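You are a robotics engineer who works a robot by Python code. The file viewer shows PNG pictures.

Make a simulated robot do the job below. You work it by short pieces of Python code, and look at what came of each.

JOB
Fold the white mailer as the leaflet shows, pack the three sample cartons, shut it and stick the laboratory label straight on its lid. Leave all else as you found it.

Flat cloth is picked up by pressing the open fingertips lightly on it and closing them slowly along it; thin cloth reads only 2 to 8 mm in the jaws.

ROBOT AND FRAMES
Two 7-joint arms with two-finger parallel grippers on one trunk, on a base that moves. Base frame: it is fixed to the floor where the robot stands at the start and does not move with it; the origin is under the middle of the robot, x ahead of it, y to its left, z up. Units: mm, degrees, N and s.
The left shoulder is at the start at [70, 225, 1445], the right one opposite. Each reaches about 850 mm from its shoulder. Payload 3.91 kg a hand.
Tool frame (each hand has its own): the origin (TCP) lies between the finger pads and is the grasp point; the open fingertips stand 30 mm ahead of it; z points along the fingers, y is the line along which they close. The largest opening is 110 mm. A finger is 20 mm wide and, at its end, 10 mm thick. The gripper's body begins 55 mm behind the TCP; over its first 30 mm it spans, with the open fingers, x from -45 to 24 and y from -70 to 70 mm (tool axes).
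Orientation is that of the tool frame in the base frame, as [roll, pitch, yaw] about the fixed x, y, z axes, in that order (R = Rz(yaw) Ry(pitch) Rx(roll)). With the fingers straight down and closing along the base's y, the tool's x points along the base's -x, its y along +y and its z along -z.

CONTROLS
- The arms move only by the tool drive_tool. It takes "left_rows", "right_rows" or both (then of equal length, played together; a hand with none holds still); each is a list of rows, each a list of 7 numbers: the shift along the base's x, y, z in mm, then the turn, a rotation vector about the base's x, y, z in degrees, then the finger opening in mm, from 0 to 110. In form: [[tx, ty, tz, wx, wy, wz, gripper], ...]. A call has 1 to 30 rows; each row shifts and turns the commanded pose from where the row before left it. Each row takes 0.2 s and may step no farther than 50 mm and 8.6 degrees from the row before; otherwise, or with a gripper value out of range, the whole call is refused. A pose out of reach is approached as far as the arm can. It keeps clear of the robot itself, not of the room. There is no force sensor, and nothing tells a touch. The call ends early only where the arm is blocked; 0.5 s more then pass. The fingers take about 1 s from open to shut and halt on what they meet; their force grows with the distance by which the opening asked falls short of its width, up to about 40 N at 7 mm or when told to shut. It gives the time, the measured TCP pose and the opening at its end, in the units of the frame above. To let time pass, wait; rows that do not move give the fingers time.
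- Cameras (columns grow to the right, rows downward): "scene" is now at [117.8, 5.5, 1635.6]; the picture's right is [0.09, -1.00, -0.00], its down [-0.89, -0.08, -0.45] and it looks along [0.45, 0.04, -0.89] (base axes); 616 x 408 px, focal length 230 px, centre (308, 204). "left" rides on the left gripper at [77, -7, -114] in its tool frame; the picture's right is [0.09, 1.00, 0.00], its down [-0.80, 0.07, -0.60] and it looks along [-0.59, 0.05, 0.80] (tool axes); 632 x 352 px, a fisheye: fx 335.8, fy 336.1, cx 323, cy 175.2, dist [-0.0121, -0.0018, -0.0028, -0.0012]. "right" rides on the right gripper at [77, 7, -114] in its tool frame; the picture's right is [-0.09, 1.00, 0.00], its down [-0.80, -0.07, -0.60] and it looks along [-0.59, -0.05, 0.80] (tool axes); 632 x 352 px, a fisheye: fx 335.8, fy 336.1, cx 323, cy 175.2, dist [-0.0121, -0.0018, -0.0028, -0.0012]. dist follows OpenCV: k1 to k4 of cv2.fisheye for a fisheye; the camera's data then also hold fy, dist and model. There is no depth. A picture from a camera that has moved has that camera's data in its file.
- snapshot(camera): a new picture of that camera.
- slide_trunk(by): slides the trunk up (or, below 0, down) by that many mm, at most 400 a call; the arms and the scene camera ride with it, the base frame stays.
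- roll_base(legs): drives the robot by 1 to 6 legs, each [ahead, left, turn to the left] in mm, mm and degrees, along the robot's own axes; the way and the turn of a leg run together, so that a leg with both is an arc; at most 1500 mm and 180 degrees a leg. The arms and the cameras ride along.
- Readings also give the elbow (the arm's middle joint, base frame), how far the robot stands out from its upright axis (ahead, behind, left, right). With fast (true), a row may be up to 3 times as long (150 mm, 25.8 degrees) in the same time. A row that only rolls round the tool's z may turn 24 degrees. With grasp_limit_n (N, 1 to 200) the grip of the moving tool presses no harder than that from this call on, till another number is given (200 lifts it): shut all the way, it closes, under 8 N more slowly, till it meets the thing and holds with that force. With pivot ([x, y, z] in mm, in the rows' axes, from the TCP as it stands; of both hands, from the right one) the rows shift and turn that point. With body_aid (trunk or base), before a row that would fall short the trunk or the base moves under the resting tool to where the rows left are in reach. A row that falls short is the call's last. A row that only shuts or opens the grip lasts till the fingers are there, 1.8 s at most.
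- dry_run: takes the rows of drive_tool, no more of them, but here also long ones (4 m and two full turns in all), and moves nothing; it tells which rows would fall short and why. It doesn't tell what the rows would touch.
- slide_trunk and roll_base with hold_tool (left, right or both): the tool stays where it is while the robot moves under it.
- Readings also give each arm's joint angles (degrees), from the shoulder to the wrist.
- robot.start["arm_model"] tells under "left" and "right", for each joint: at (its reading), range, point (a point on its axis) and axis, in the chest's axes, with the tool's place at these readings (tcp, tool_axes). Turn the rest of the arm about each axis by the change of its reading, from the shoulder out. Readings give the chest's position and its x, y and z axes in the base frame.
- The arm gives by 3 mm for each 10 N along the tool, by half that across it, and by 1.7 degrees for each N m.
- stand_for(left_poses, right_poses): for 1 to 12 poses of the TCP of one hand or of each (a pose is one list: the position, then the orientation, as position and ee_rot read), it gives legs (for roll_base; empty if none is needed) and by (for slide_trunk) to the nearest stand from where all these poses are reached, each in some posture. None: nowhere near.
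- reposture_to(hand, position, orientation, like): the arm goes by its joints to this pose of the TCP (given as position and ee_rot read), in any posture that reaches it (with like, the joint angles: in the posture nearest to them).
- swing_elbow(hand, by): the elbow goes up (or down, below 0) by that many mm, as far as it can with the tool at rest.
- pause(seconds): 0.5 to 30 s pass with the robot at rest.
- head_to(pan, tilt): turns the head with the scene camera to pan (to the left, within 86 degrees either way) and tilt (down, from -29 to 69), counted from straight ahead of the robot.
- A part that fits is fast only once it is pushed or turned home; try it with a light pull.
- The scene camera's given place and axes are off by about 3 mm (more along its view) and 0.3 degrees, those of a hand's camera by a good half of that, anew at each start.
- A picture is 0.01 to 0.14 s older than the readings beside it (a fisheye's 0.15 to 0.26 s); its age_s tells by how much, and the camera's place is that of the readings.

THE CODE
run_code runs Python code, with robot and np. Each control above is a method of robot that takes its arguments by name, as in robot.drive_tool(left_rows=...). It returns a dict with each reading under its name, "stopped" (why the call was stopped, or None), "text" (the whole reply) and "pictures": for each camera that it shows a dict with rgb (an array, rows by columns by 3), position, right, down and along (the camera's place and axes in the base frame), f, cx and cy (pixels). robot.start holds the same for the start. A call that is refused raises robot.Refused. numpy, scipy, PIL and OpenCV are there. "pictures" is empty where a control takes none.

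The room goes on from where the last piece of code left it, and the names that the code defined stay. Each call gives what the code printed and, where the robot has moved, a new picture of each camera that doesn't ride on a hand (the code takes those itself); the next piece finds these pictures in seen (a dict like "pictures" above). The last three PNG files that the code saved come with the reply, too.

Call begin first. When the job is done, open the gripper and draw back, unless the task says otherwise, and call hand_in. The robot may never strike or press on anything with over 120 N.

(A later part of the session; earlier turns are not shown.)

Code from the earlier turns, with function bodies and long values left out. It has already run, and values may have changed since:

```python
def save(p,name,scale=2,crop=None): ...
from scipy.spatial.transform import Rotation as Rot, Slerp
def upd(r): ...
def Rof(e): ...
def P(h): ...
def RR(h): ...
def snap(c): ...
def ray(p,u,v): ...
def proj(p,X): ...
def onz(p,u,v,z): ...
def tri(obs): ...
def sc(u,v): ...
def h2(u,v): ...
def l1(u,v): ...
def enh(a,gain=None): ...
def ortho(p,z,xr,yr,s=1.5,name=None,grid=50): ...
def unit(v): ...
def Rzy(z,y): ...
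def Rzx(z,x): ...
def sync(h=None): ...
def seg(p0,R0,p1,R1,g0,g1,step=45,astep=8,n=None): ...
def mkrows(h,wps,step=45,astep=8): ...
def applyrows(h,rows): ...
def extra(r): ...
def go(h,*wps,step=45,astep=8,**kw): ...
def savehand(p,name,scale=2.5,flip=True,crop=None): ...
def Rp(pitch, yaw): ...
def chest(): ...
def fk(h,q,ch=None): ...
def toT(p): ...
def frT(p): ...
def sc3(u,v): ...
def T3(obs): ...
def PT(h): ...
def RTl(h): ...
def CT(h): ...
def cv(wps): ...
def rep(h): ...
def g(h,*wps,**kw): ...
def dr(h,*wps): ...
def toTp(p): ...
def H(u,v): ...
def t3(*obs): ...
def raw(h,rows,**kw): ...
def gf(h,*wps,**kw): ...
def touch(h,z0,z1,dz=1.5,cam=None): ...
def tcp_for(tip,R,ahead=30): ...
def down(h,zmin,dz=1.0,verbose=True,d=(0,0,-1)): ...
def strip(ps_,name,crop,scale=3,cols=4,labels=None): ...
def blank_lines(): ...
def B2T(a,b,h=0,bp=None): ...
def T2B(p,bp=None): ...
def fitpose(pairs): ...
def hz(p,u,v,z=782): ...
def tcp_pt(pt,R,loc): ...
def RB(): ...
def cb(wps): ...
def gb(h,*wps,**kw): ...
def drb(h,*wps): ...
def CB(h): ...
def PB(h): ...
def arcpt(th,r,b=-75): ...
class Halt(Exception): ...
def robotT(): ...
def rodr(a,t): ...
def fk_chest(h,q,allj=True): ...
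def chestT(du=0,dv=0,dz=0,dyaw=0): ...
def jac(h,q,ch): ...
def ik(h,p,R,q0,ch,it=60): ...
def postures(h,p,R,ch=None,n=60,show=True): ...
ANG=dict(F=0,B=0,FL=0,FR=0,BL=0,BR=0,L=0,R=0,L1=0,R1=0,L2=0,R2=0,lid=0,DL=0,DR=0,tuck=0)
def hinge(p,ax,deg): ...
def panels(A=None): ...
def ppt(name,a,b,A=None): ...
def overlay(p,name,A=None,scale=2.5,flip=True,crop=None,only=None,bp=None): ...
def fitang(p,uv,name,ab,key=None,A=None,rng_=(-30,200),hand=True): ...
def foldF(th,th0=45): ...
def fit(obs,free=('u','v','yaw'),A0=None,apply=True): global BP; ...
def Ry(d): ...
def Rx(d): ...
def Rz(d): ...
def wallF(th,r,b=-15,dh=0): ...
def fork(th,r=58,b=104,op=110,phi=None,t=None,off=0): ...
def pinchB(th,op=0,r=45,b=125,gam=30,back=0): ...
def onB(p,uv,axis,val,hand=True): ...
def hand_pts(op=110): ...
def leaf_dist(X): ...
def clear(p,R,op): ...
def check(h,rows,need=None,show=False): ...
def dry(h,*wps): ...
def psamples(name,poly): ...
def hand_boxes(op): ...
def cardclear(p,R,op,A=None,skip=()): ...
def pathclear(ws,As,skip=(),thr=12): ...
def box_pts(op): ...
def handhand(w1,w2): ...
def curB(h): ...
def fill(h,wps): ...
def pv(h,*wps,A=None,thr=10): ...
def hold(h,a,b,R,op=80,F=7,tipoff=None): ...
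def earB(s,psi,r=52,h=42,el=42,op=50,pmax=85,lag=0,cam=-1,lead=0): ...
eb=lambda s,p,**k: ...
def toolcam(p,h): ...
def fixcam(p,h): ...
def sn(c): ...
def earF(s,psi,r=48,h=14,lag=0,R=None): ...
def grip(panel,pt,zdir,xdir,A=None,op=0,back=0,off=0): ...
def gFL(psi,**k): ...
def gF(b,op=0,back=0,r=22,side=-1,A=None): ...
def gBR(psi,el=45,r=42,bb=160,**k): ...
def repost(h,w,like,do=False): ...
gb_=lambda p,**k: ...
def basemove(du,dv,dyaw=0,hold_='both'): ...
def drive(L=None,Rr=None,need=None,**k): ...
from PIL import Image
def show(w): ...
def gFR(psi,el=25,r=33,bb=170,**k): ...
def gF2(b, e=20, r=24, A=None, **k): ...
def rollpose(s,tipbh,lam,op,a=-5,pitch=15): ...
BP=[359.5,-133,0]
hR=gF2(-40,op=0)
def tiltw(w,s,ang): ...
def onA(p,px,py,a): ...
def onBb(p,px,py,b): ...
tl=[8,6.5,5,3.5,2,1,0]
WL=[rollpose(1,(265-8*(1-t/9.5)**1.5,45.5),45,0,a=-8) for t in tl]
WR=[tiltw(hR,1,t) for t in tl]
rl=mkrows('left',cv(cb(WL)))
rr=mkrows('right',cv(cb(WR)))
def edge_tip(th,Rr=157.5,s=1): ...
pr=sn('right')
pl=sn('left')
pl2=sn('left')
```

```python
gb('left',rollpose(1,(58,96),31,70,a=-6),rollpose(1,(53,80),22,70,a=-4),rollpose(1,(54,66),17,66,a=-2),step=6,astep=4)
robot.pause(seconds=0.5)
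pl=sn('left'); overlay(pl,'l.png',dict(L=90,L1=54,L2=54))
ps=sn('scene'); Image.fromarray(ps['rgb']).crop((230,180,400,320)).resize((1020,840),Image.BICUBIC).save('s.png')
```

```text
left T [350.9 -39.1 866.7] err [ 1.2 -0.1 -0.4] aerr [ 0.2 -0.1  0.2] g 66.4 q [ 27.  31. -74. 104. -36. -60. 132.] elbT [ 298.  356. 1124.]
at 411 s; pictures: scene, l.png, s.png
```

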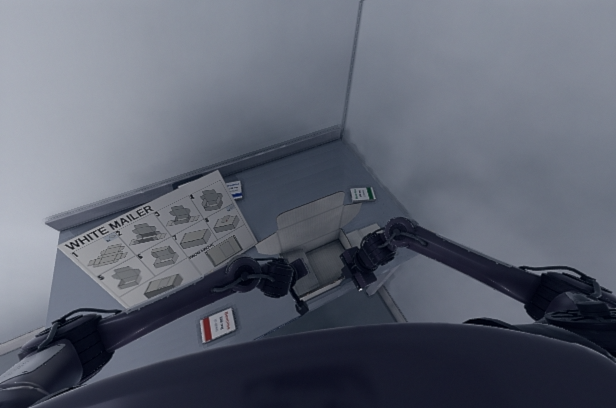

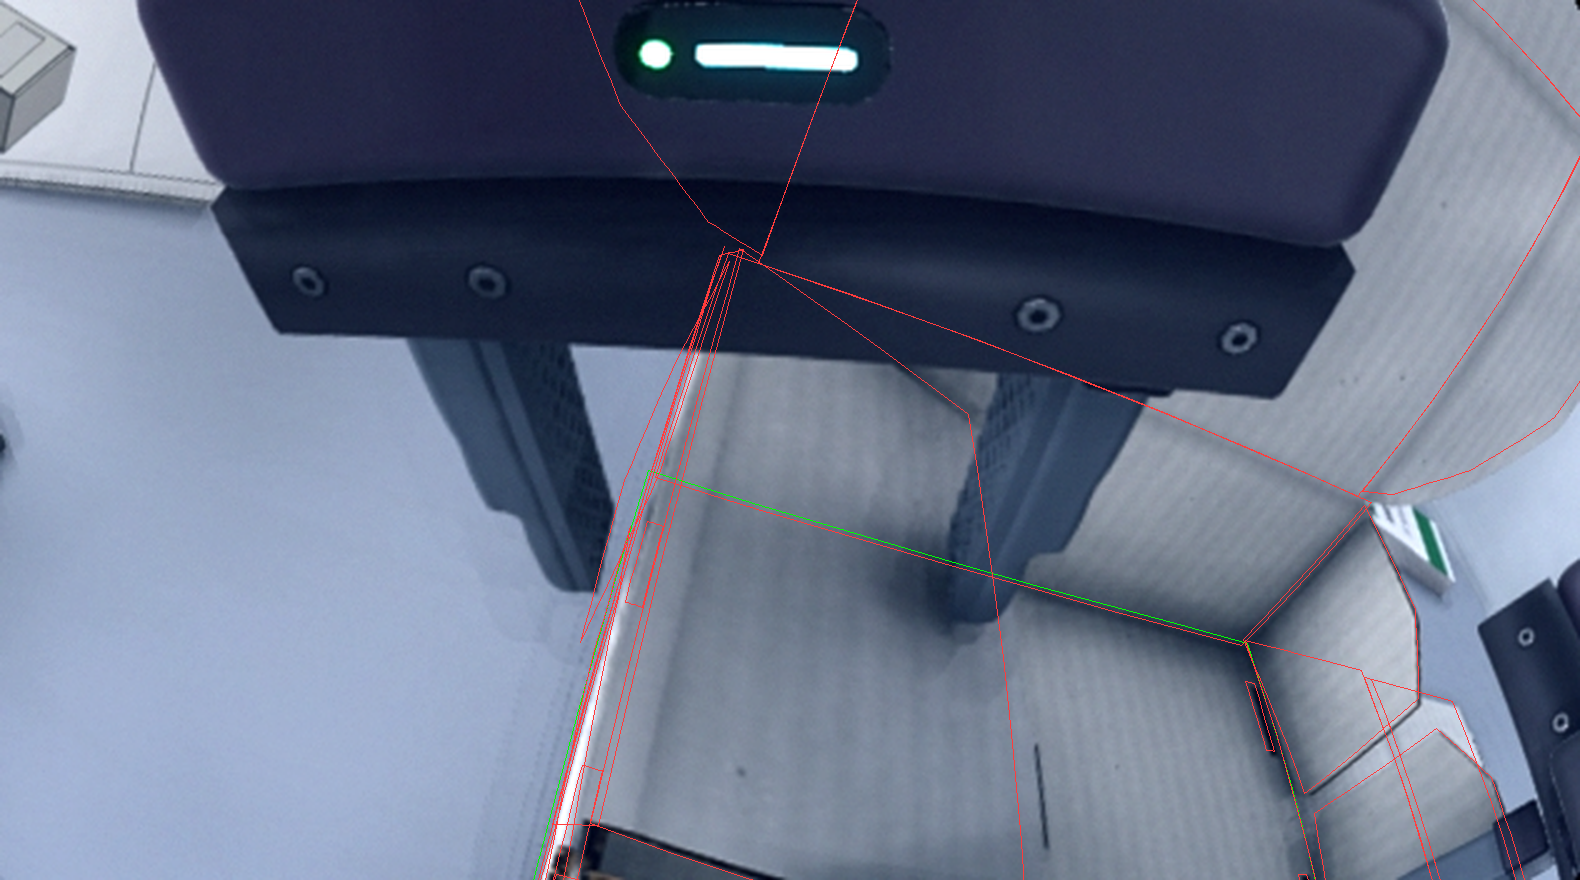

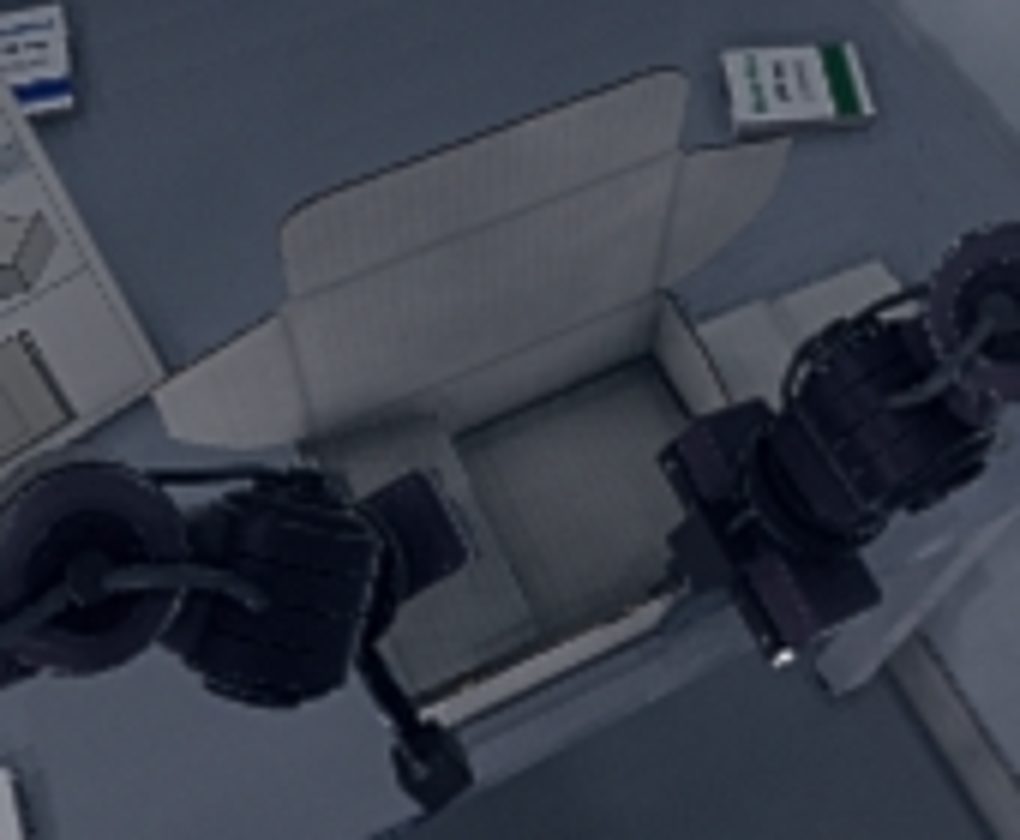

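```python
seq=[((60,52),14,59),((70,39),11,48),((83,29),7,34),((95,24),3,22)]
drb('left',*[rollpose(1,*q,a=-2) for q in seq],rollpose(1,(106,22),0,11,a=-2))
for q in seq:
    w=rollpose(1,*q,a=-2)
    gb('left',w,step=5,astep=2)
robot.pause(seconds=0.5)
pl=sn('left'); overlay(pl,'l.png',dict(L=90,L1=82,L2=82))
pr=sn('right'); savehand(pr,'r.png')
```

```text
left {'wall': 497, 'back': 545, 'leaf': 173, 'table': 97, 'tips': 23}
every row is in reach 
left T [351.7 -36.8 853.9] err [ 2.   0.6 -2.1] aerr [-0.   0.   0.3] g 59.6 q [ 27.  29. -74. 102. -39. -62. 134.] elbT [ 305.  345. 1121.]
left T [350.4 -32.3 845.4] err [ 0.6  1.6 -0.5] aerr [ 0.1 -0.2  0.2] g 48.6 q [ 26.  27. -74.  99. -41. -64. 134.] elbT [ 296.  333. 1117.]
left T [350.3 -28.2 836.9] err [ 0.6  1.4 -1.8] aerr [0.  0.1 0.1] g 33.8 q [ 25.  24. -72.  96. -45. -67. 134.] elbT [ 290.  328. 1110.]
left T [349.2 -27.9 836.7] err [-0.6 -2.4  1.3] aerr [-0.7 -0.2  0.3] g 24.5 q [ 23.  22. -68.  94. -50. -71. 135.] elbT [ 280.  315. 1102.]
at 415 s; pictures: scene, l.png, r.png
```

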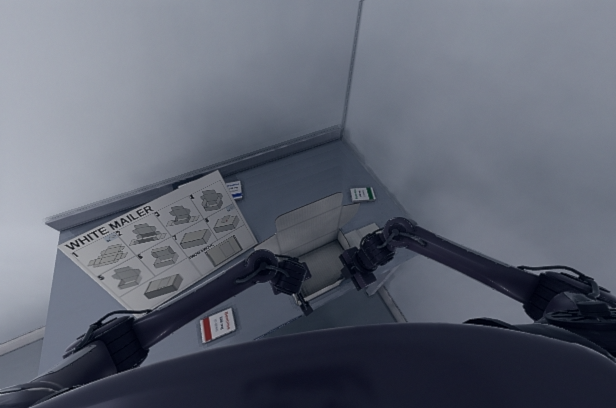

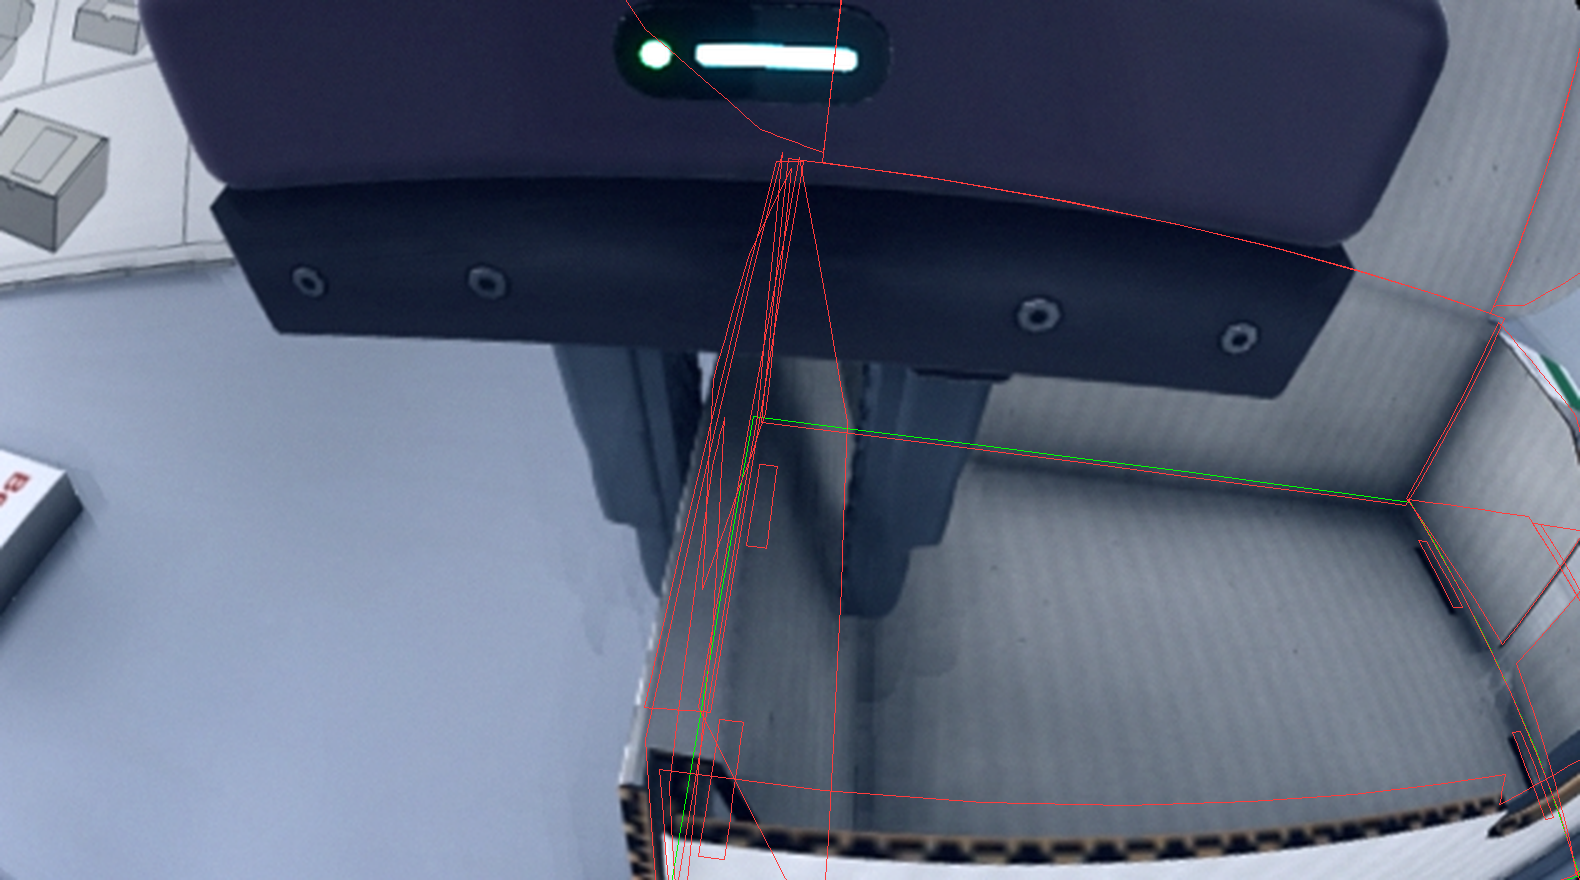

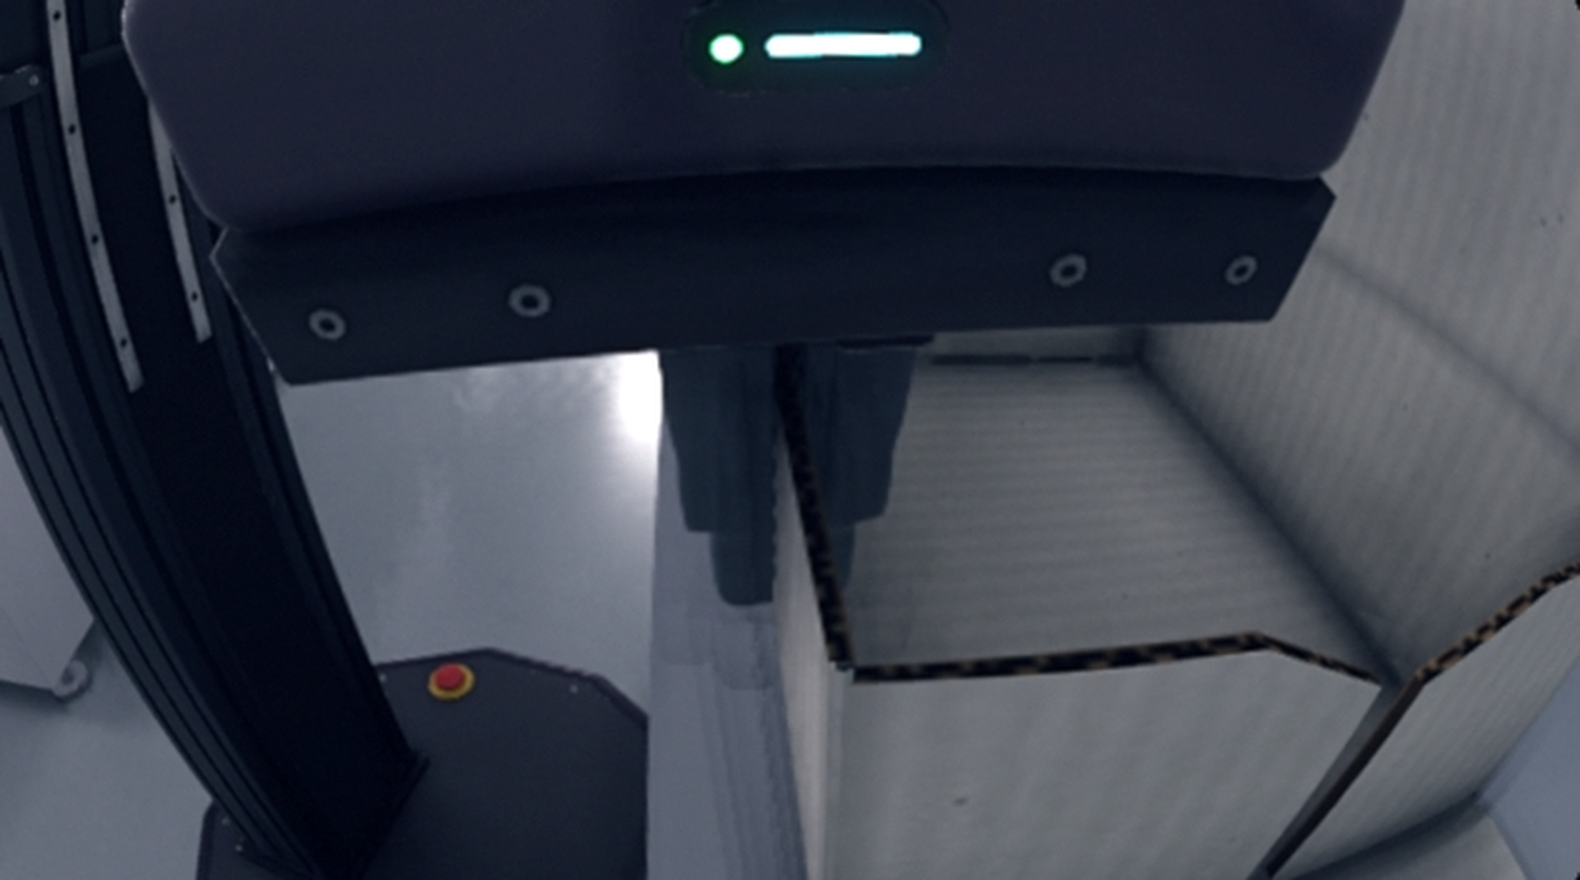

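```python
for q in [((97,24),2,18),((100,23),1,14)]:
    gb('left',rollpose(1,*q,a=-2),rollpose(1,*q,a=-2),step=5,astep=2); rep('right')
robot.pause(seconds=0.5)
pl=sn('left'); savehand(pl,'l.png')
pr=sn('right'); savehand(pr,'r.png')
```

```text
left T [350.6 -26.7 837.7] err [ 0.8 -0.7  2.1] aerr [-0.5 -0.   0.5] g 21.2 q [ 22.  20. -66.  94. -52. -73. 135.] elbT [ 277.  308. 1097.]
right T [ 280.8 -183.7  833.1] err [-1.2 -0.5 -1. ] aerr [ 0.4 -0.1  0.5] g 2.7 q [ 16.  48. -51.  99. -61. -24.   3.] elbT [  17. -395. 1162.]
left T [349.8 -25.4 836.4] err [0.1 0.1 1.5] aerr [-1.  -0.1  0.7] g 18.3 q [ 22.  20. -66.  93. -53. -74. 135.] elbT [ 272.  309. 1094.]
right T [ 280.7 -183.9  833.1] err [-1.3 -0.7 -1. ] aerr [ 0.3 -0.   0.2] g 2.7 q [ 16.  48. -51.  99. -61. -24.   3.] elbT [  17. -395. 1162.]
at 417 s; pictures: scene, l.png, r.png
```

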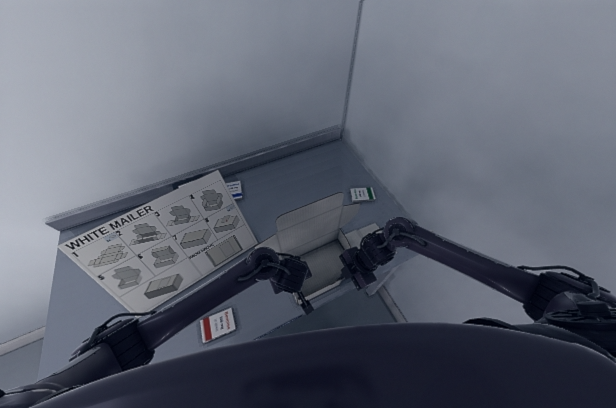

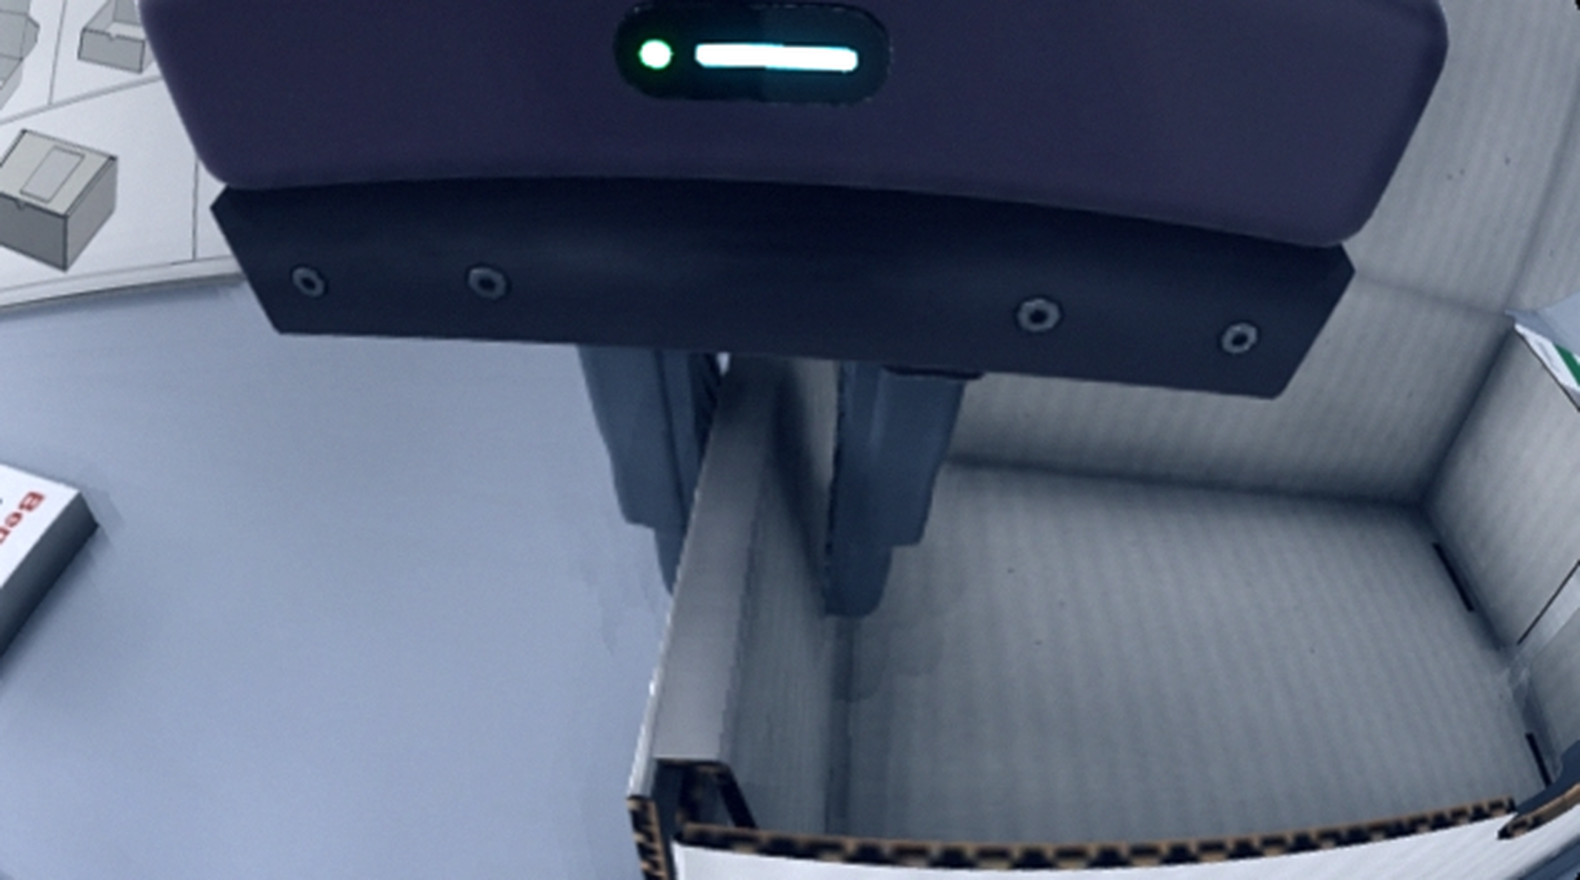

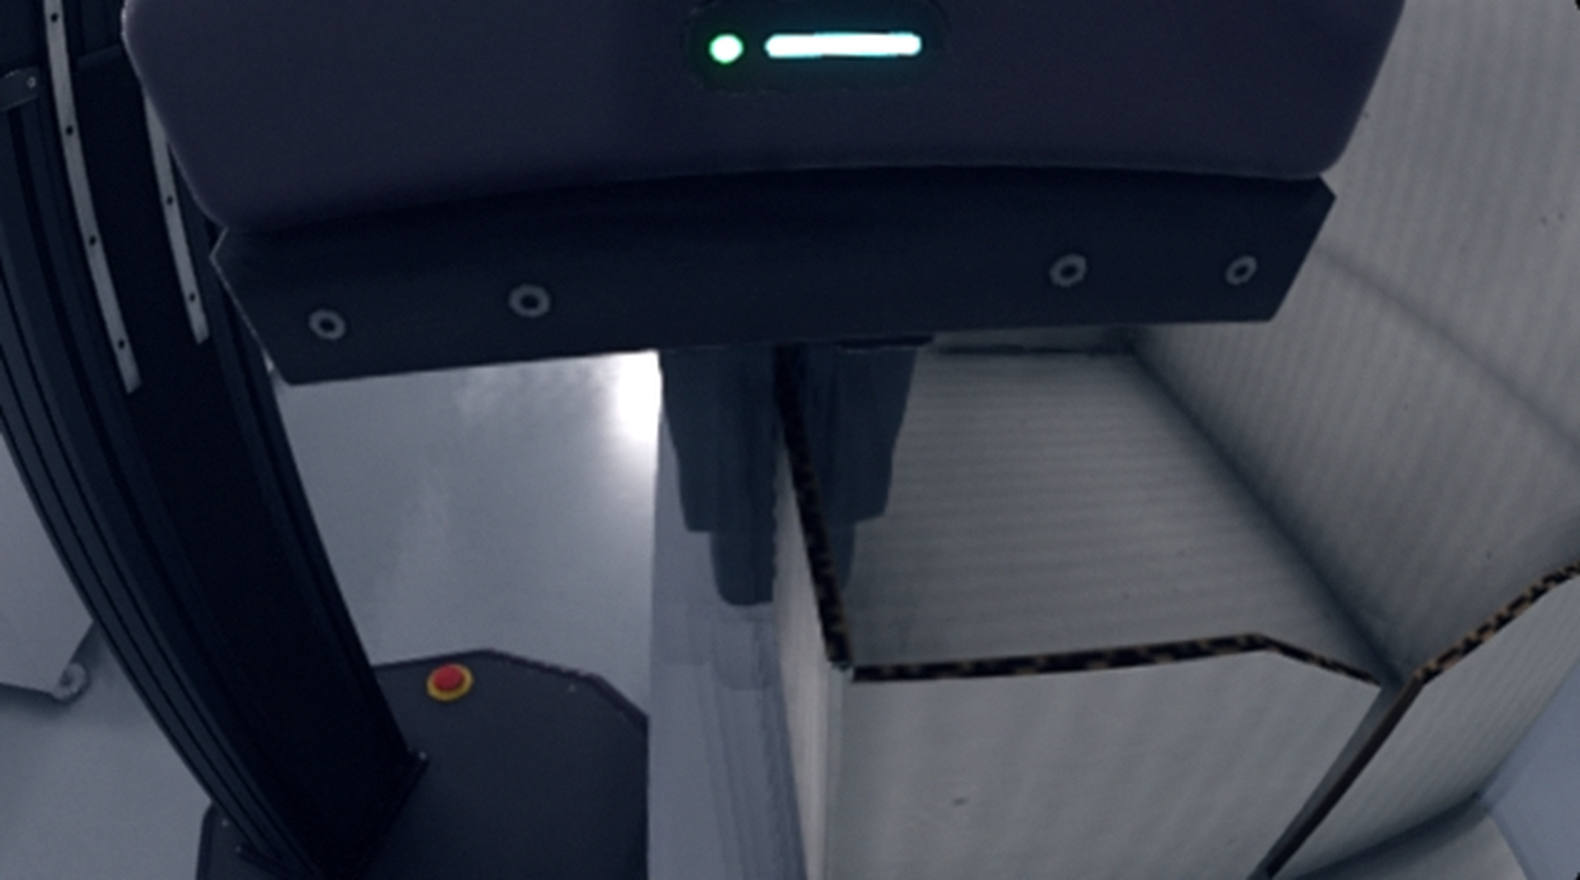

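```python
for q in [((104,23),0,10),((108,23),0,5)]:
    gb('left',rollpose(1,*q,a=-2),rollpose(1,*q,a=-2),step=5,astep=2); rep('right')
robot.pause(seconds=0.5)
pl=sn('left'); savehand(pl,'l.png')
pr=sn('right'); savehand(pr,'r.png')
```

```text
left T [351.  -24.  838.3] err [ 1.3 -0.   3.3] aerr [-0.6  0.1  0.1] g 11.1 q [ 20.  19. -64.  93. -55. -75. 135.] elbT [ 269.  305. 1091.]
right T [ 280.4 -184.2  833.6] err [-1.6 -0.9 -0.5] aerr [ 0.3 -0.1  0.3] g 2.7 q [ 16.  48. -51.  99. -61. -24.   3.] elbT [  17. -397. 1159.]
left T [349.7 -22.5 836.4] err [-0.  -0.   1.4] aerr [-0.2 -0.4  0.1] g 8.9 q [ 21.  19. -64.  92. -55. -76. 135.] elbT [ 266.  303. 1091.]
right T [ 280.7 -184.3  833.9] err [-1.3 -1.1 -0.2] aerr [ 0.2 -0.1  0.3] g 2.7 q [ 16.  48. -51.  99. -61. -24.   3.] elbT [  17. -397. 1159.]
at 419 s; pictures: scene, l.png, r.png
```

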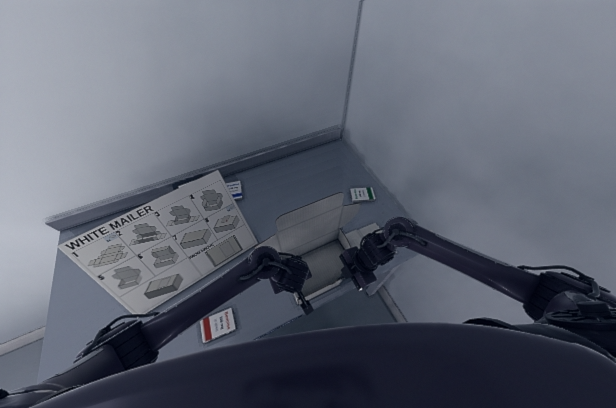

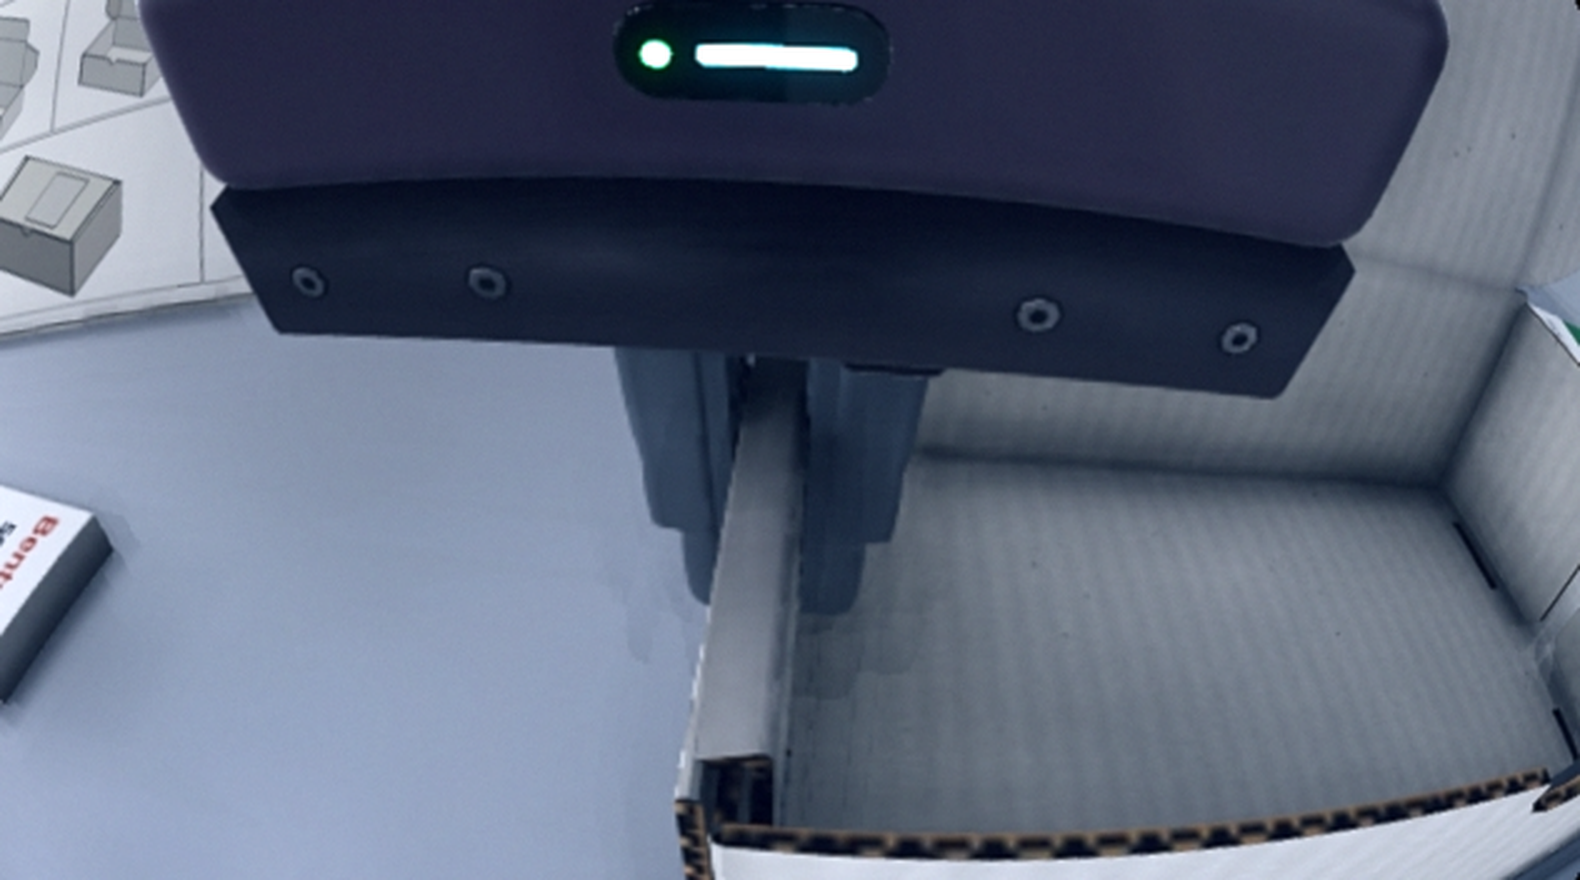

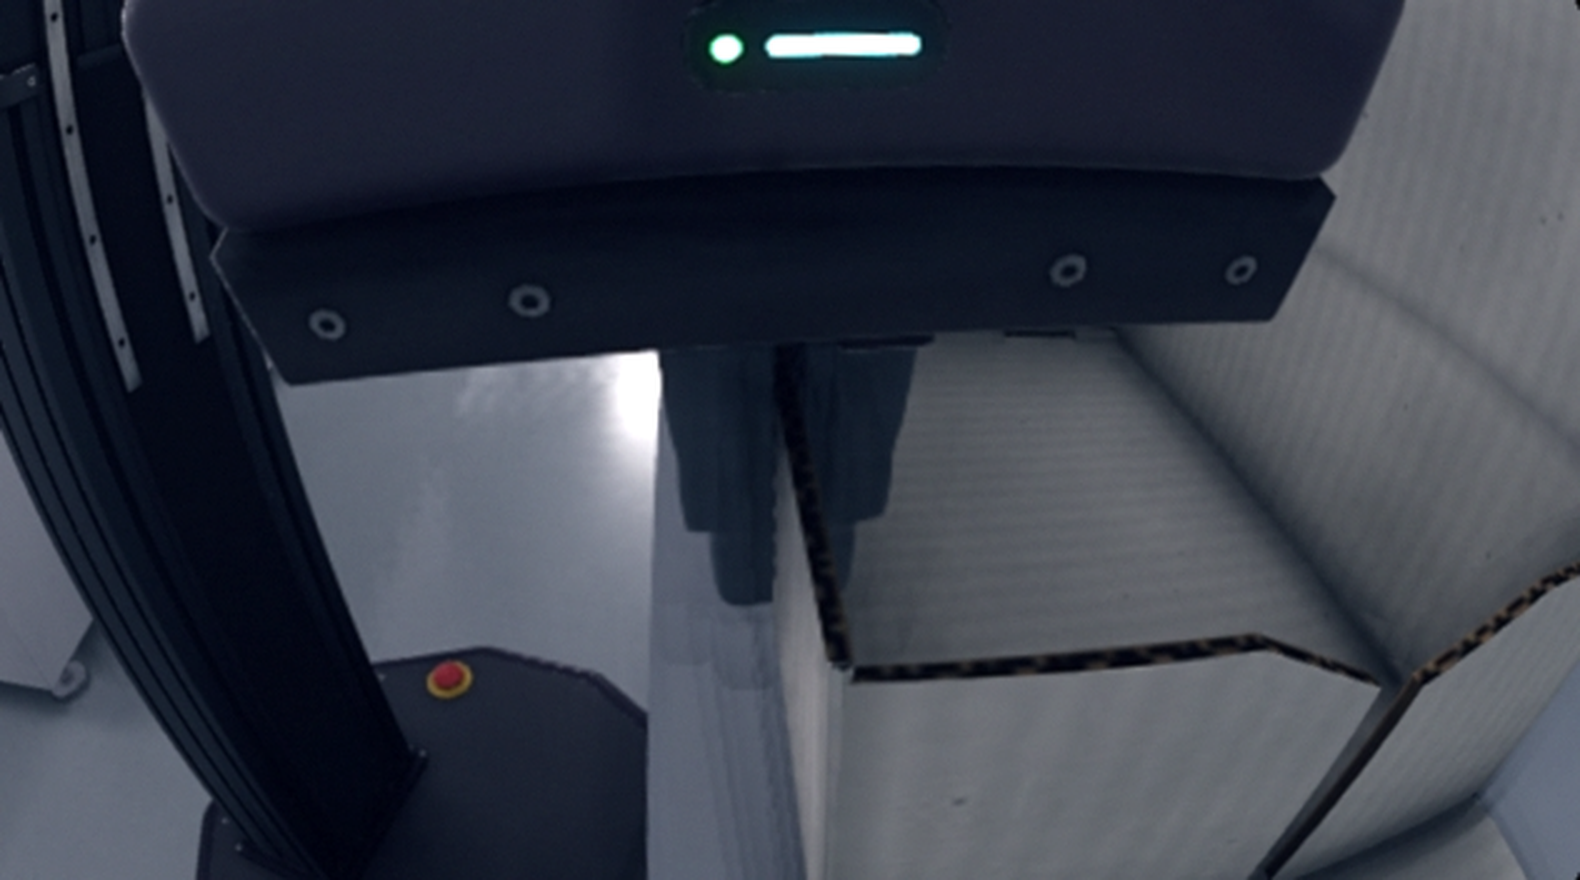

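```python
w=rollpose(1,(108.5,23),0,5,a=-2)
gb('left',(w[0],w[1],0)); robot.pause(seconds=0.5)
gb('left',(w[0],w[1],16),(w[0],w[1],16)); gb('left',(w[0],w[1],50),(w[0],w[1],50))
robot.pause(seconds=1)
ANG.update(L=90,L1=90,L2=90,FL=90,BL=90)
pl=sn('left'); savehand(pl,'l.png')
gb('left',(w[0]+[0,0,85],w[1],50),step=25)
robot.pause(seconds=0.5)
pl2=sn('left'); savehand(pl2,'l2.png')
```

```text
left T [349.8 -22.5 836.3] err [ 0.1 -0.5  1.3] aerr [-0.2 -0.4  0.1] g 8.9 q [ 21.  19. -64.  92. -55. -76. 135.] elbT [ 266.  303. 1091.]
left T [350.9 -21.8 833.5] err [ 1.2  0.2 -1.5] aerr [ 0.2 -0.1  0.3] g 15.9 q [ 21.  19. -64.  92. -55. -76. 134.] elbT [ 270.  301. 1092.]
left T [351.5 -20.8 833.5] err [ 1.8  1.2 -1.5] aerr [ 0.3 -0.1  0.3] g 49.9 q [ 21.  19. -64.  92. -55. -76. 134.] elbT [ 268.  305. 1091.]
left T [350.6 -20.8 920.1] err [0.9 1.2 0.1] aerr [0.3 0.  0.3] g 49.9 q [  0.   5. -35. 105. -67. -98. 119.] elbT [ 161.  269. 1061.]
at 430 s; pictures: scene, l.png, l2.png
```

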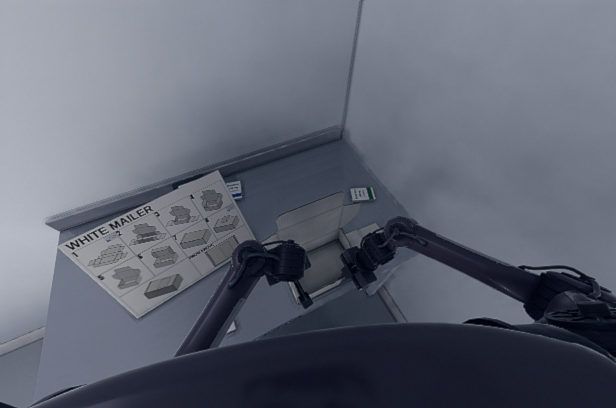

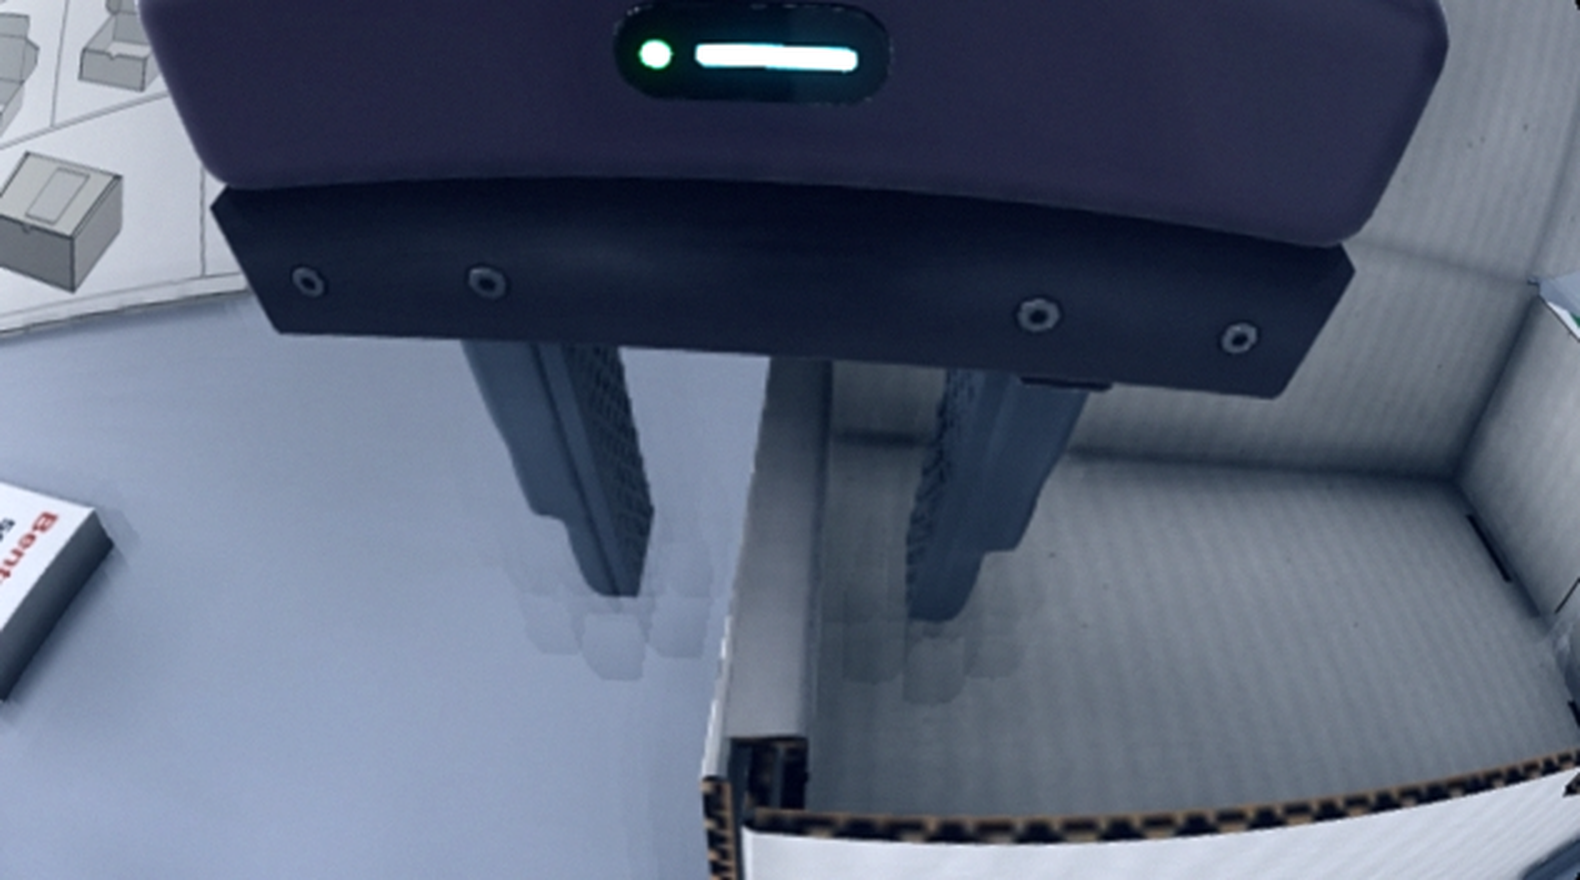

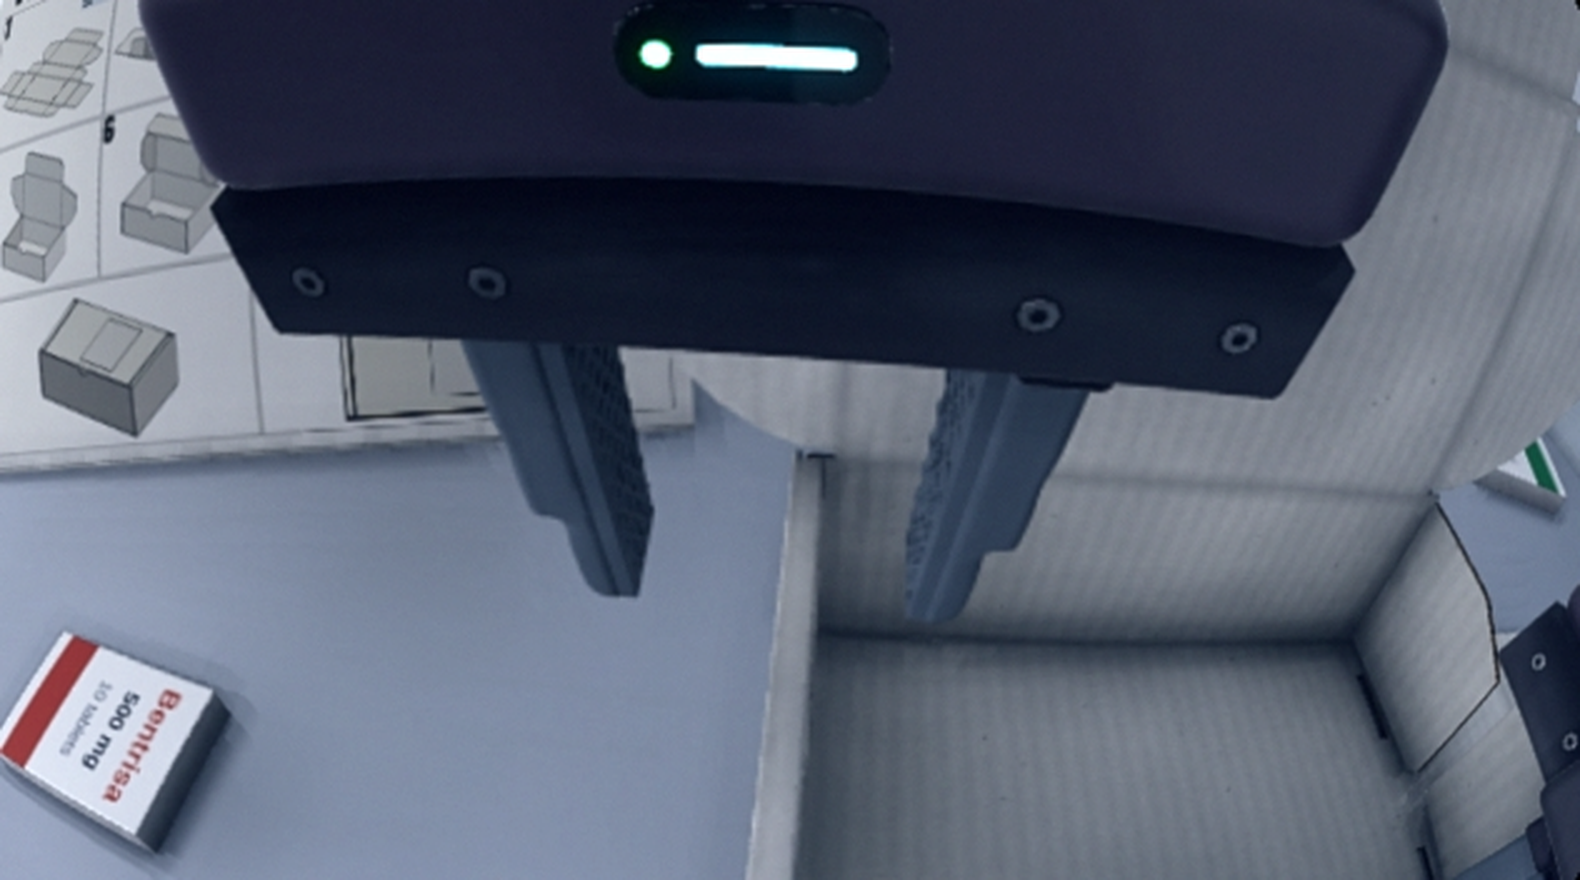

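```python
for q in [(66,632),(215,684),(141,832)]: print(np.round(hz(pl2,*q,800),1))
print('bottom',np.round(hz(pl2,231,711,780.5),1),np.round(hz(pl2,158,851,780.5),1))
def wallgrip(s,a=0,h=28,op=0,pitch=15,lam=0):
    R=Rot.from_euler('x',-s*lam,degrees=True)*Rp(pitch,0)
    return (tcp_pt(np.array([a,s*112,h],float),R,[0,0,30]),R,op)
BP0=list(BP); BP1=[365,10,-10]
hL=wallgrip(1)
def at(w,bp):
    "waypoint given in the box frame at pose bp -> T frame"
    return (B2T(*w[0],bp=bp),Rot.from_euler('z',bp[2],degrees=True)*w[1],w[2])
dr('left',at(wallgrip(1,op=40),BP0),at(hL,BP1),at(tiltw(hL,-1,9.5),BP1))
PATH2=[((295,42),45,0),((265,45),45,0),((230,88),45,0),((200,102),45,0),((170,119),45,70),((133,127),43,70),((96,124),40,70),((66,109),39,70),((53,80),22,70),((60,52),14,59),((83,29),7,34),((104,23),0,10)]
ws=[at(rollpose(-1,*p,a=-6),BP1) for p in PATH2]
cur=curB('right')
dr('right',at((cur[0]+[0,0,80],cur[1],40),BP0),(np.array([290,-260,950]),Rp(25,30),0),(ws[0][0]+[0,0,50],ws[0][1],0),*ws)
```

```text
[360.4 254.6 800. ]
[359.  166.5 800. ]
[298.6 166.2 800. ]
bottom [360.3 171.  780.5] [299.5 173.4 780.5]
left {'wall': 500, 'back': 514, 'leaf': 118, 'table': 95, 'tips': 28}
every row is in reach 
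right {'wall': 122, 'back': 552, 'leaf': 198, 'table': 53, 'tips': 24}
right hand would fall short: row 18, 19, 20 (row 18: the arm would meet the other arm; short by 4.0 mm and 1.0 degrees; the last pose is in reach with the trunk moved by -300.0 mm; with body_aid the robot looks for a place from which the rows are in reach)
at 430 s; pictures: scene
```

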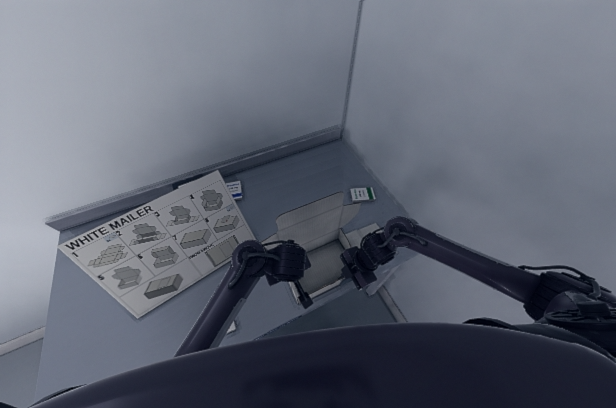

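```python
BP=[359.5,-134.5,0]; BP0=list(BP); BP1=[365,-5,-10]
gb('left',wallgrip(1,op=40),step=25)
gb('left',hL)
cur=curB('right')
gb('right',(cur[0],cur[1],36),(cur[0],cur[1],36)); gb('right',(cur[0]+[0,0,80],cur[1],36))
ANG['F']=89
w0=at(hL,BP0); w1=at(hL,BP1); up=np.array([0,0,2.0])
g('left',(w0[0]+up,w0[1],0),(w1[0]+up,w1[1],0),w1,step=15)
BP=list(BP1)
robot.pause(seconds=0.5)
pr=sn('right'); overlay(pr,'r.png'); pl=sn('left'); overlay(pl,'l.png')
```

```text
left T [353.1 -21.5 838.2] err [ 1.4  1.  -1.8] aerr [ 0.4 -0.2  0.3] g 40.1 q [ 19.  18. -62.  93. -56. -77. 133.] elbT [ 263.  306. 1090.]
left T [351.  -22.4 839.5] err [-0.7  0.1 -0.5] aerr [ 0.1 -0.2  0.3] g 8.9 q [ 19.  18. -62.  93. -55. -77. 133.] elbT [ 263.  306. 1090.]
right T [ 281.4 -182.8  835.1] err [-0.6  0.4  1. ] aerr [ 0.2  0.2 -0.1] g 35.6 q [ 16.  48. -51.  99. -61. -24.   4.] elbT [  19. -397. 1160.]
right T [ 280.7 -186.7  916.6] err [-1.3 -3.4  2.5] aerr [ 0.1  0.2 -0.1] g 35.6 q [ 19.  54. -46. 113. -73. -22.  18.] elbT [  19. -418. 1184.]
left T [380.1 107.6 838.5] err [ 3.3  0.9 -1.5] aerr [ 0.  -0.4  0.2] g 8.9 q [ 21.  46. -68. 108. -45. -60. 121.] elbT [ 283.  429. 1158.]
at 438 s; pictures: scene, r.png, l.png
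```

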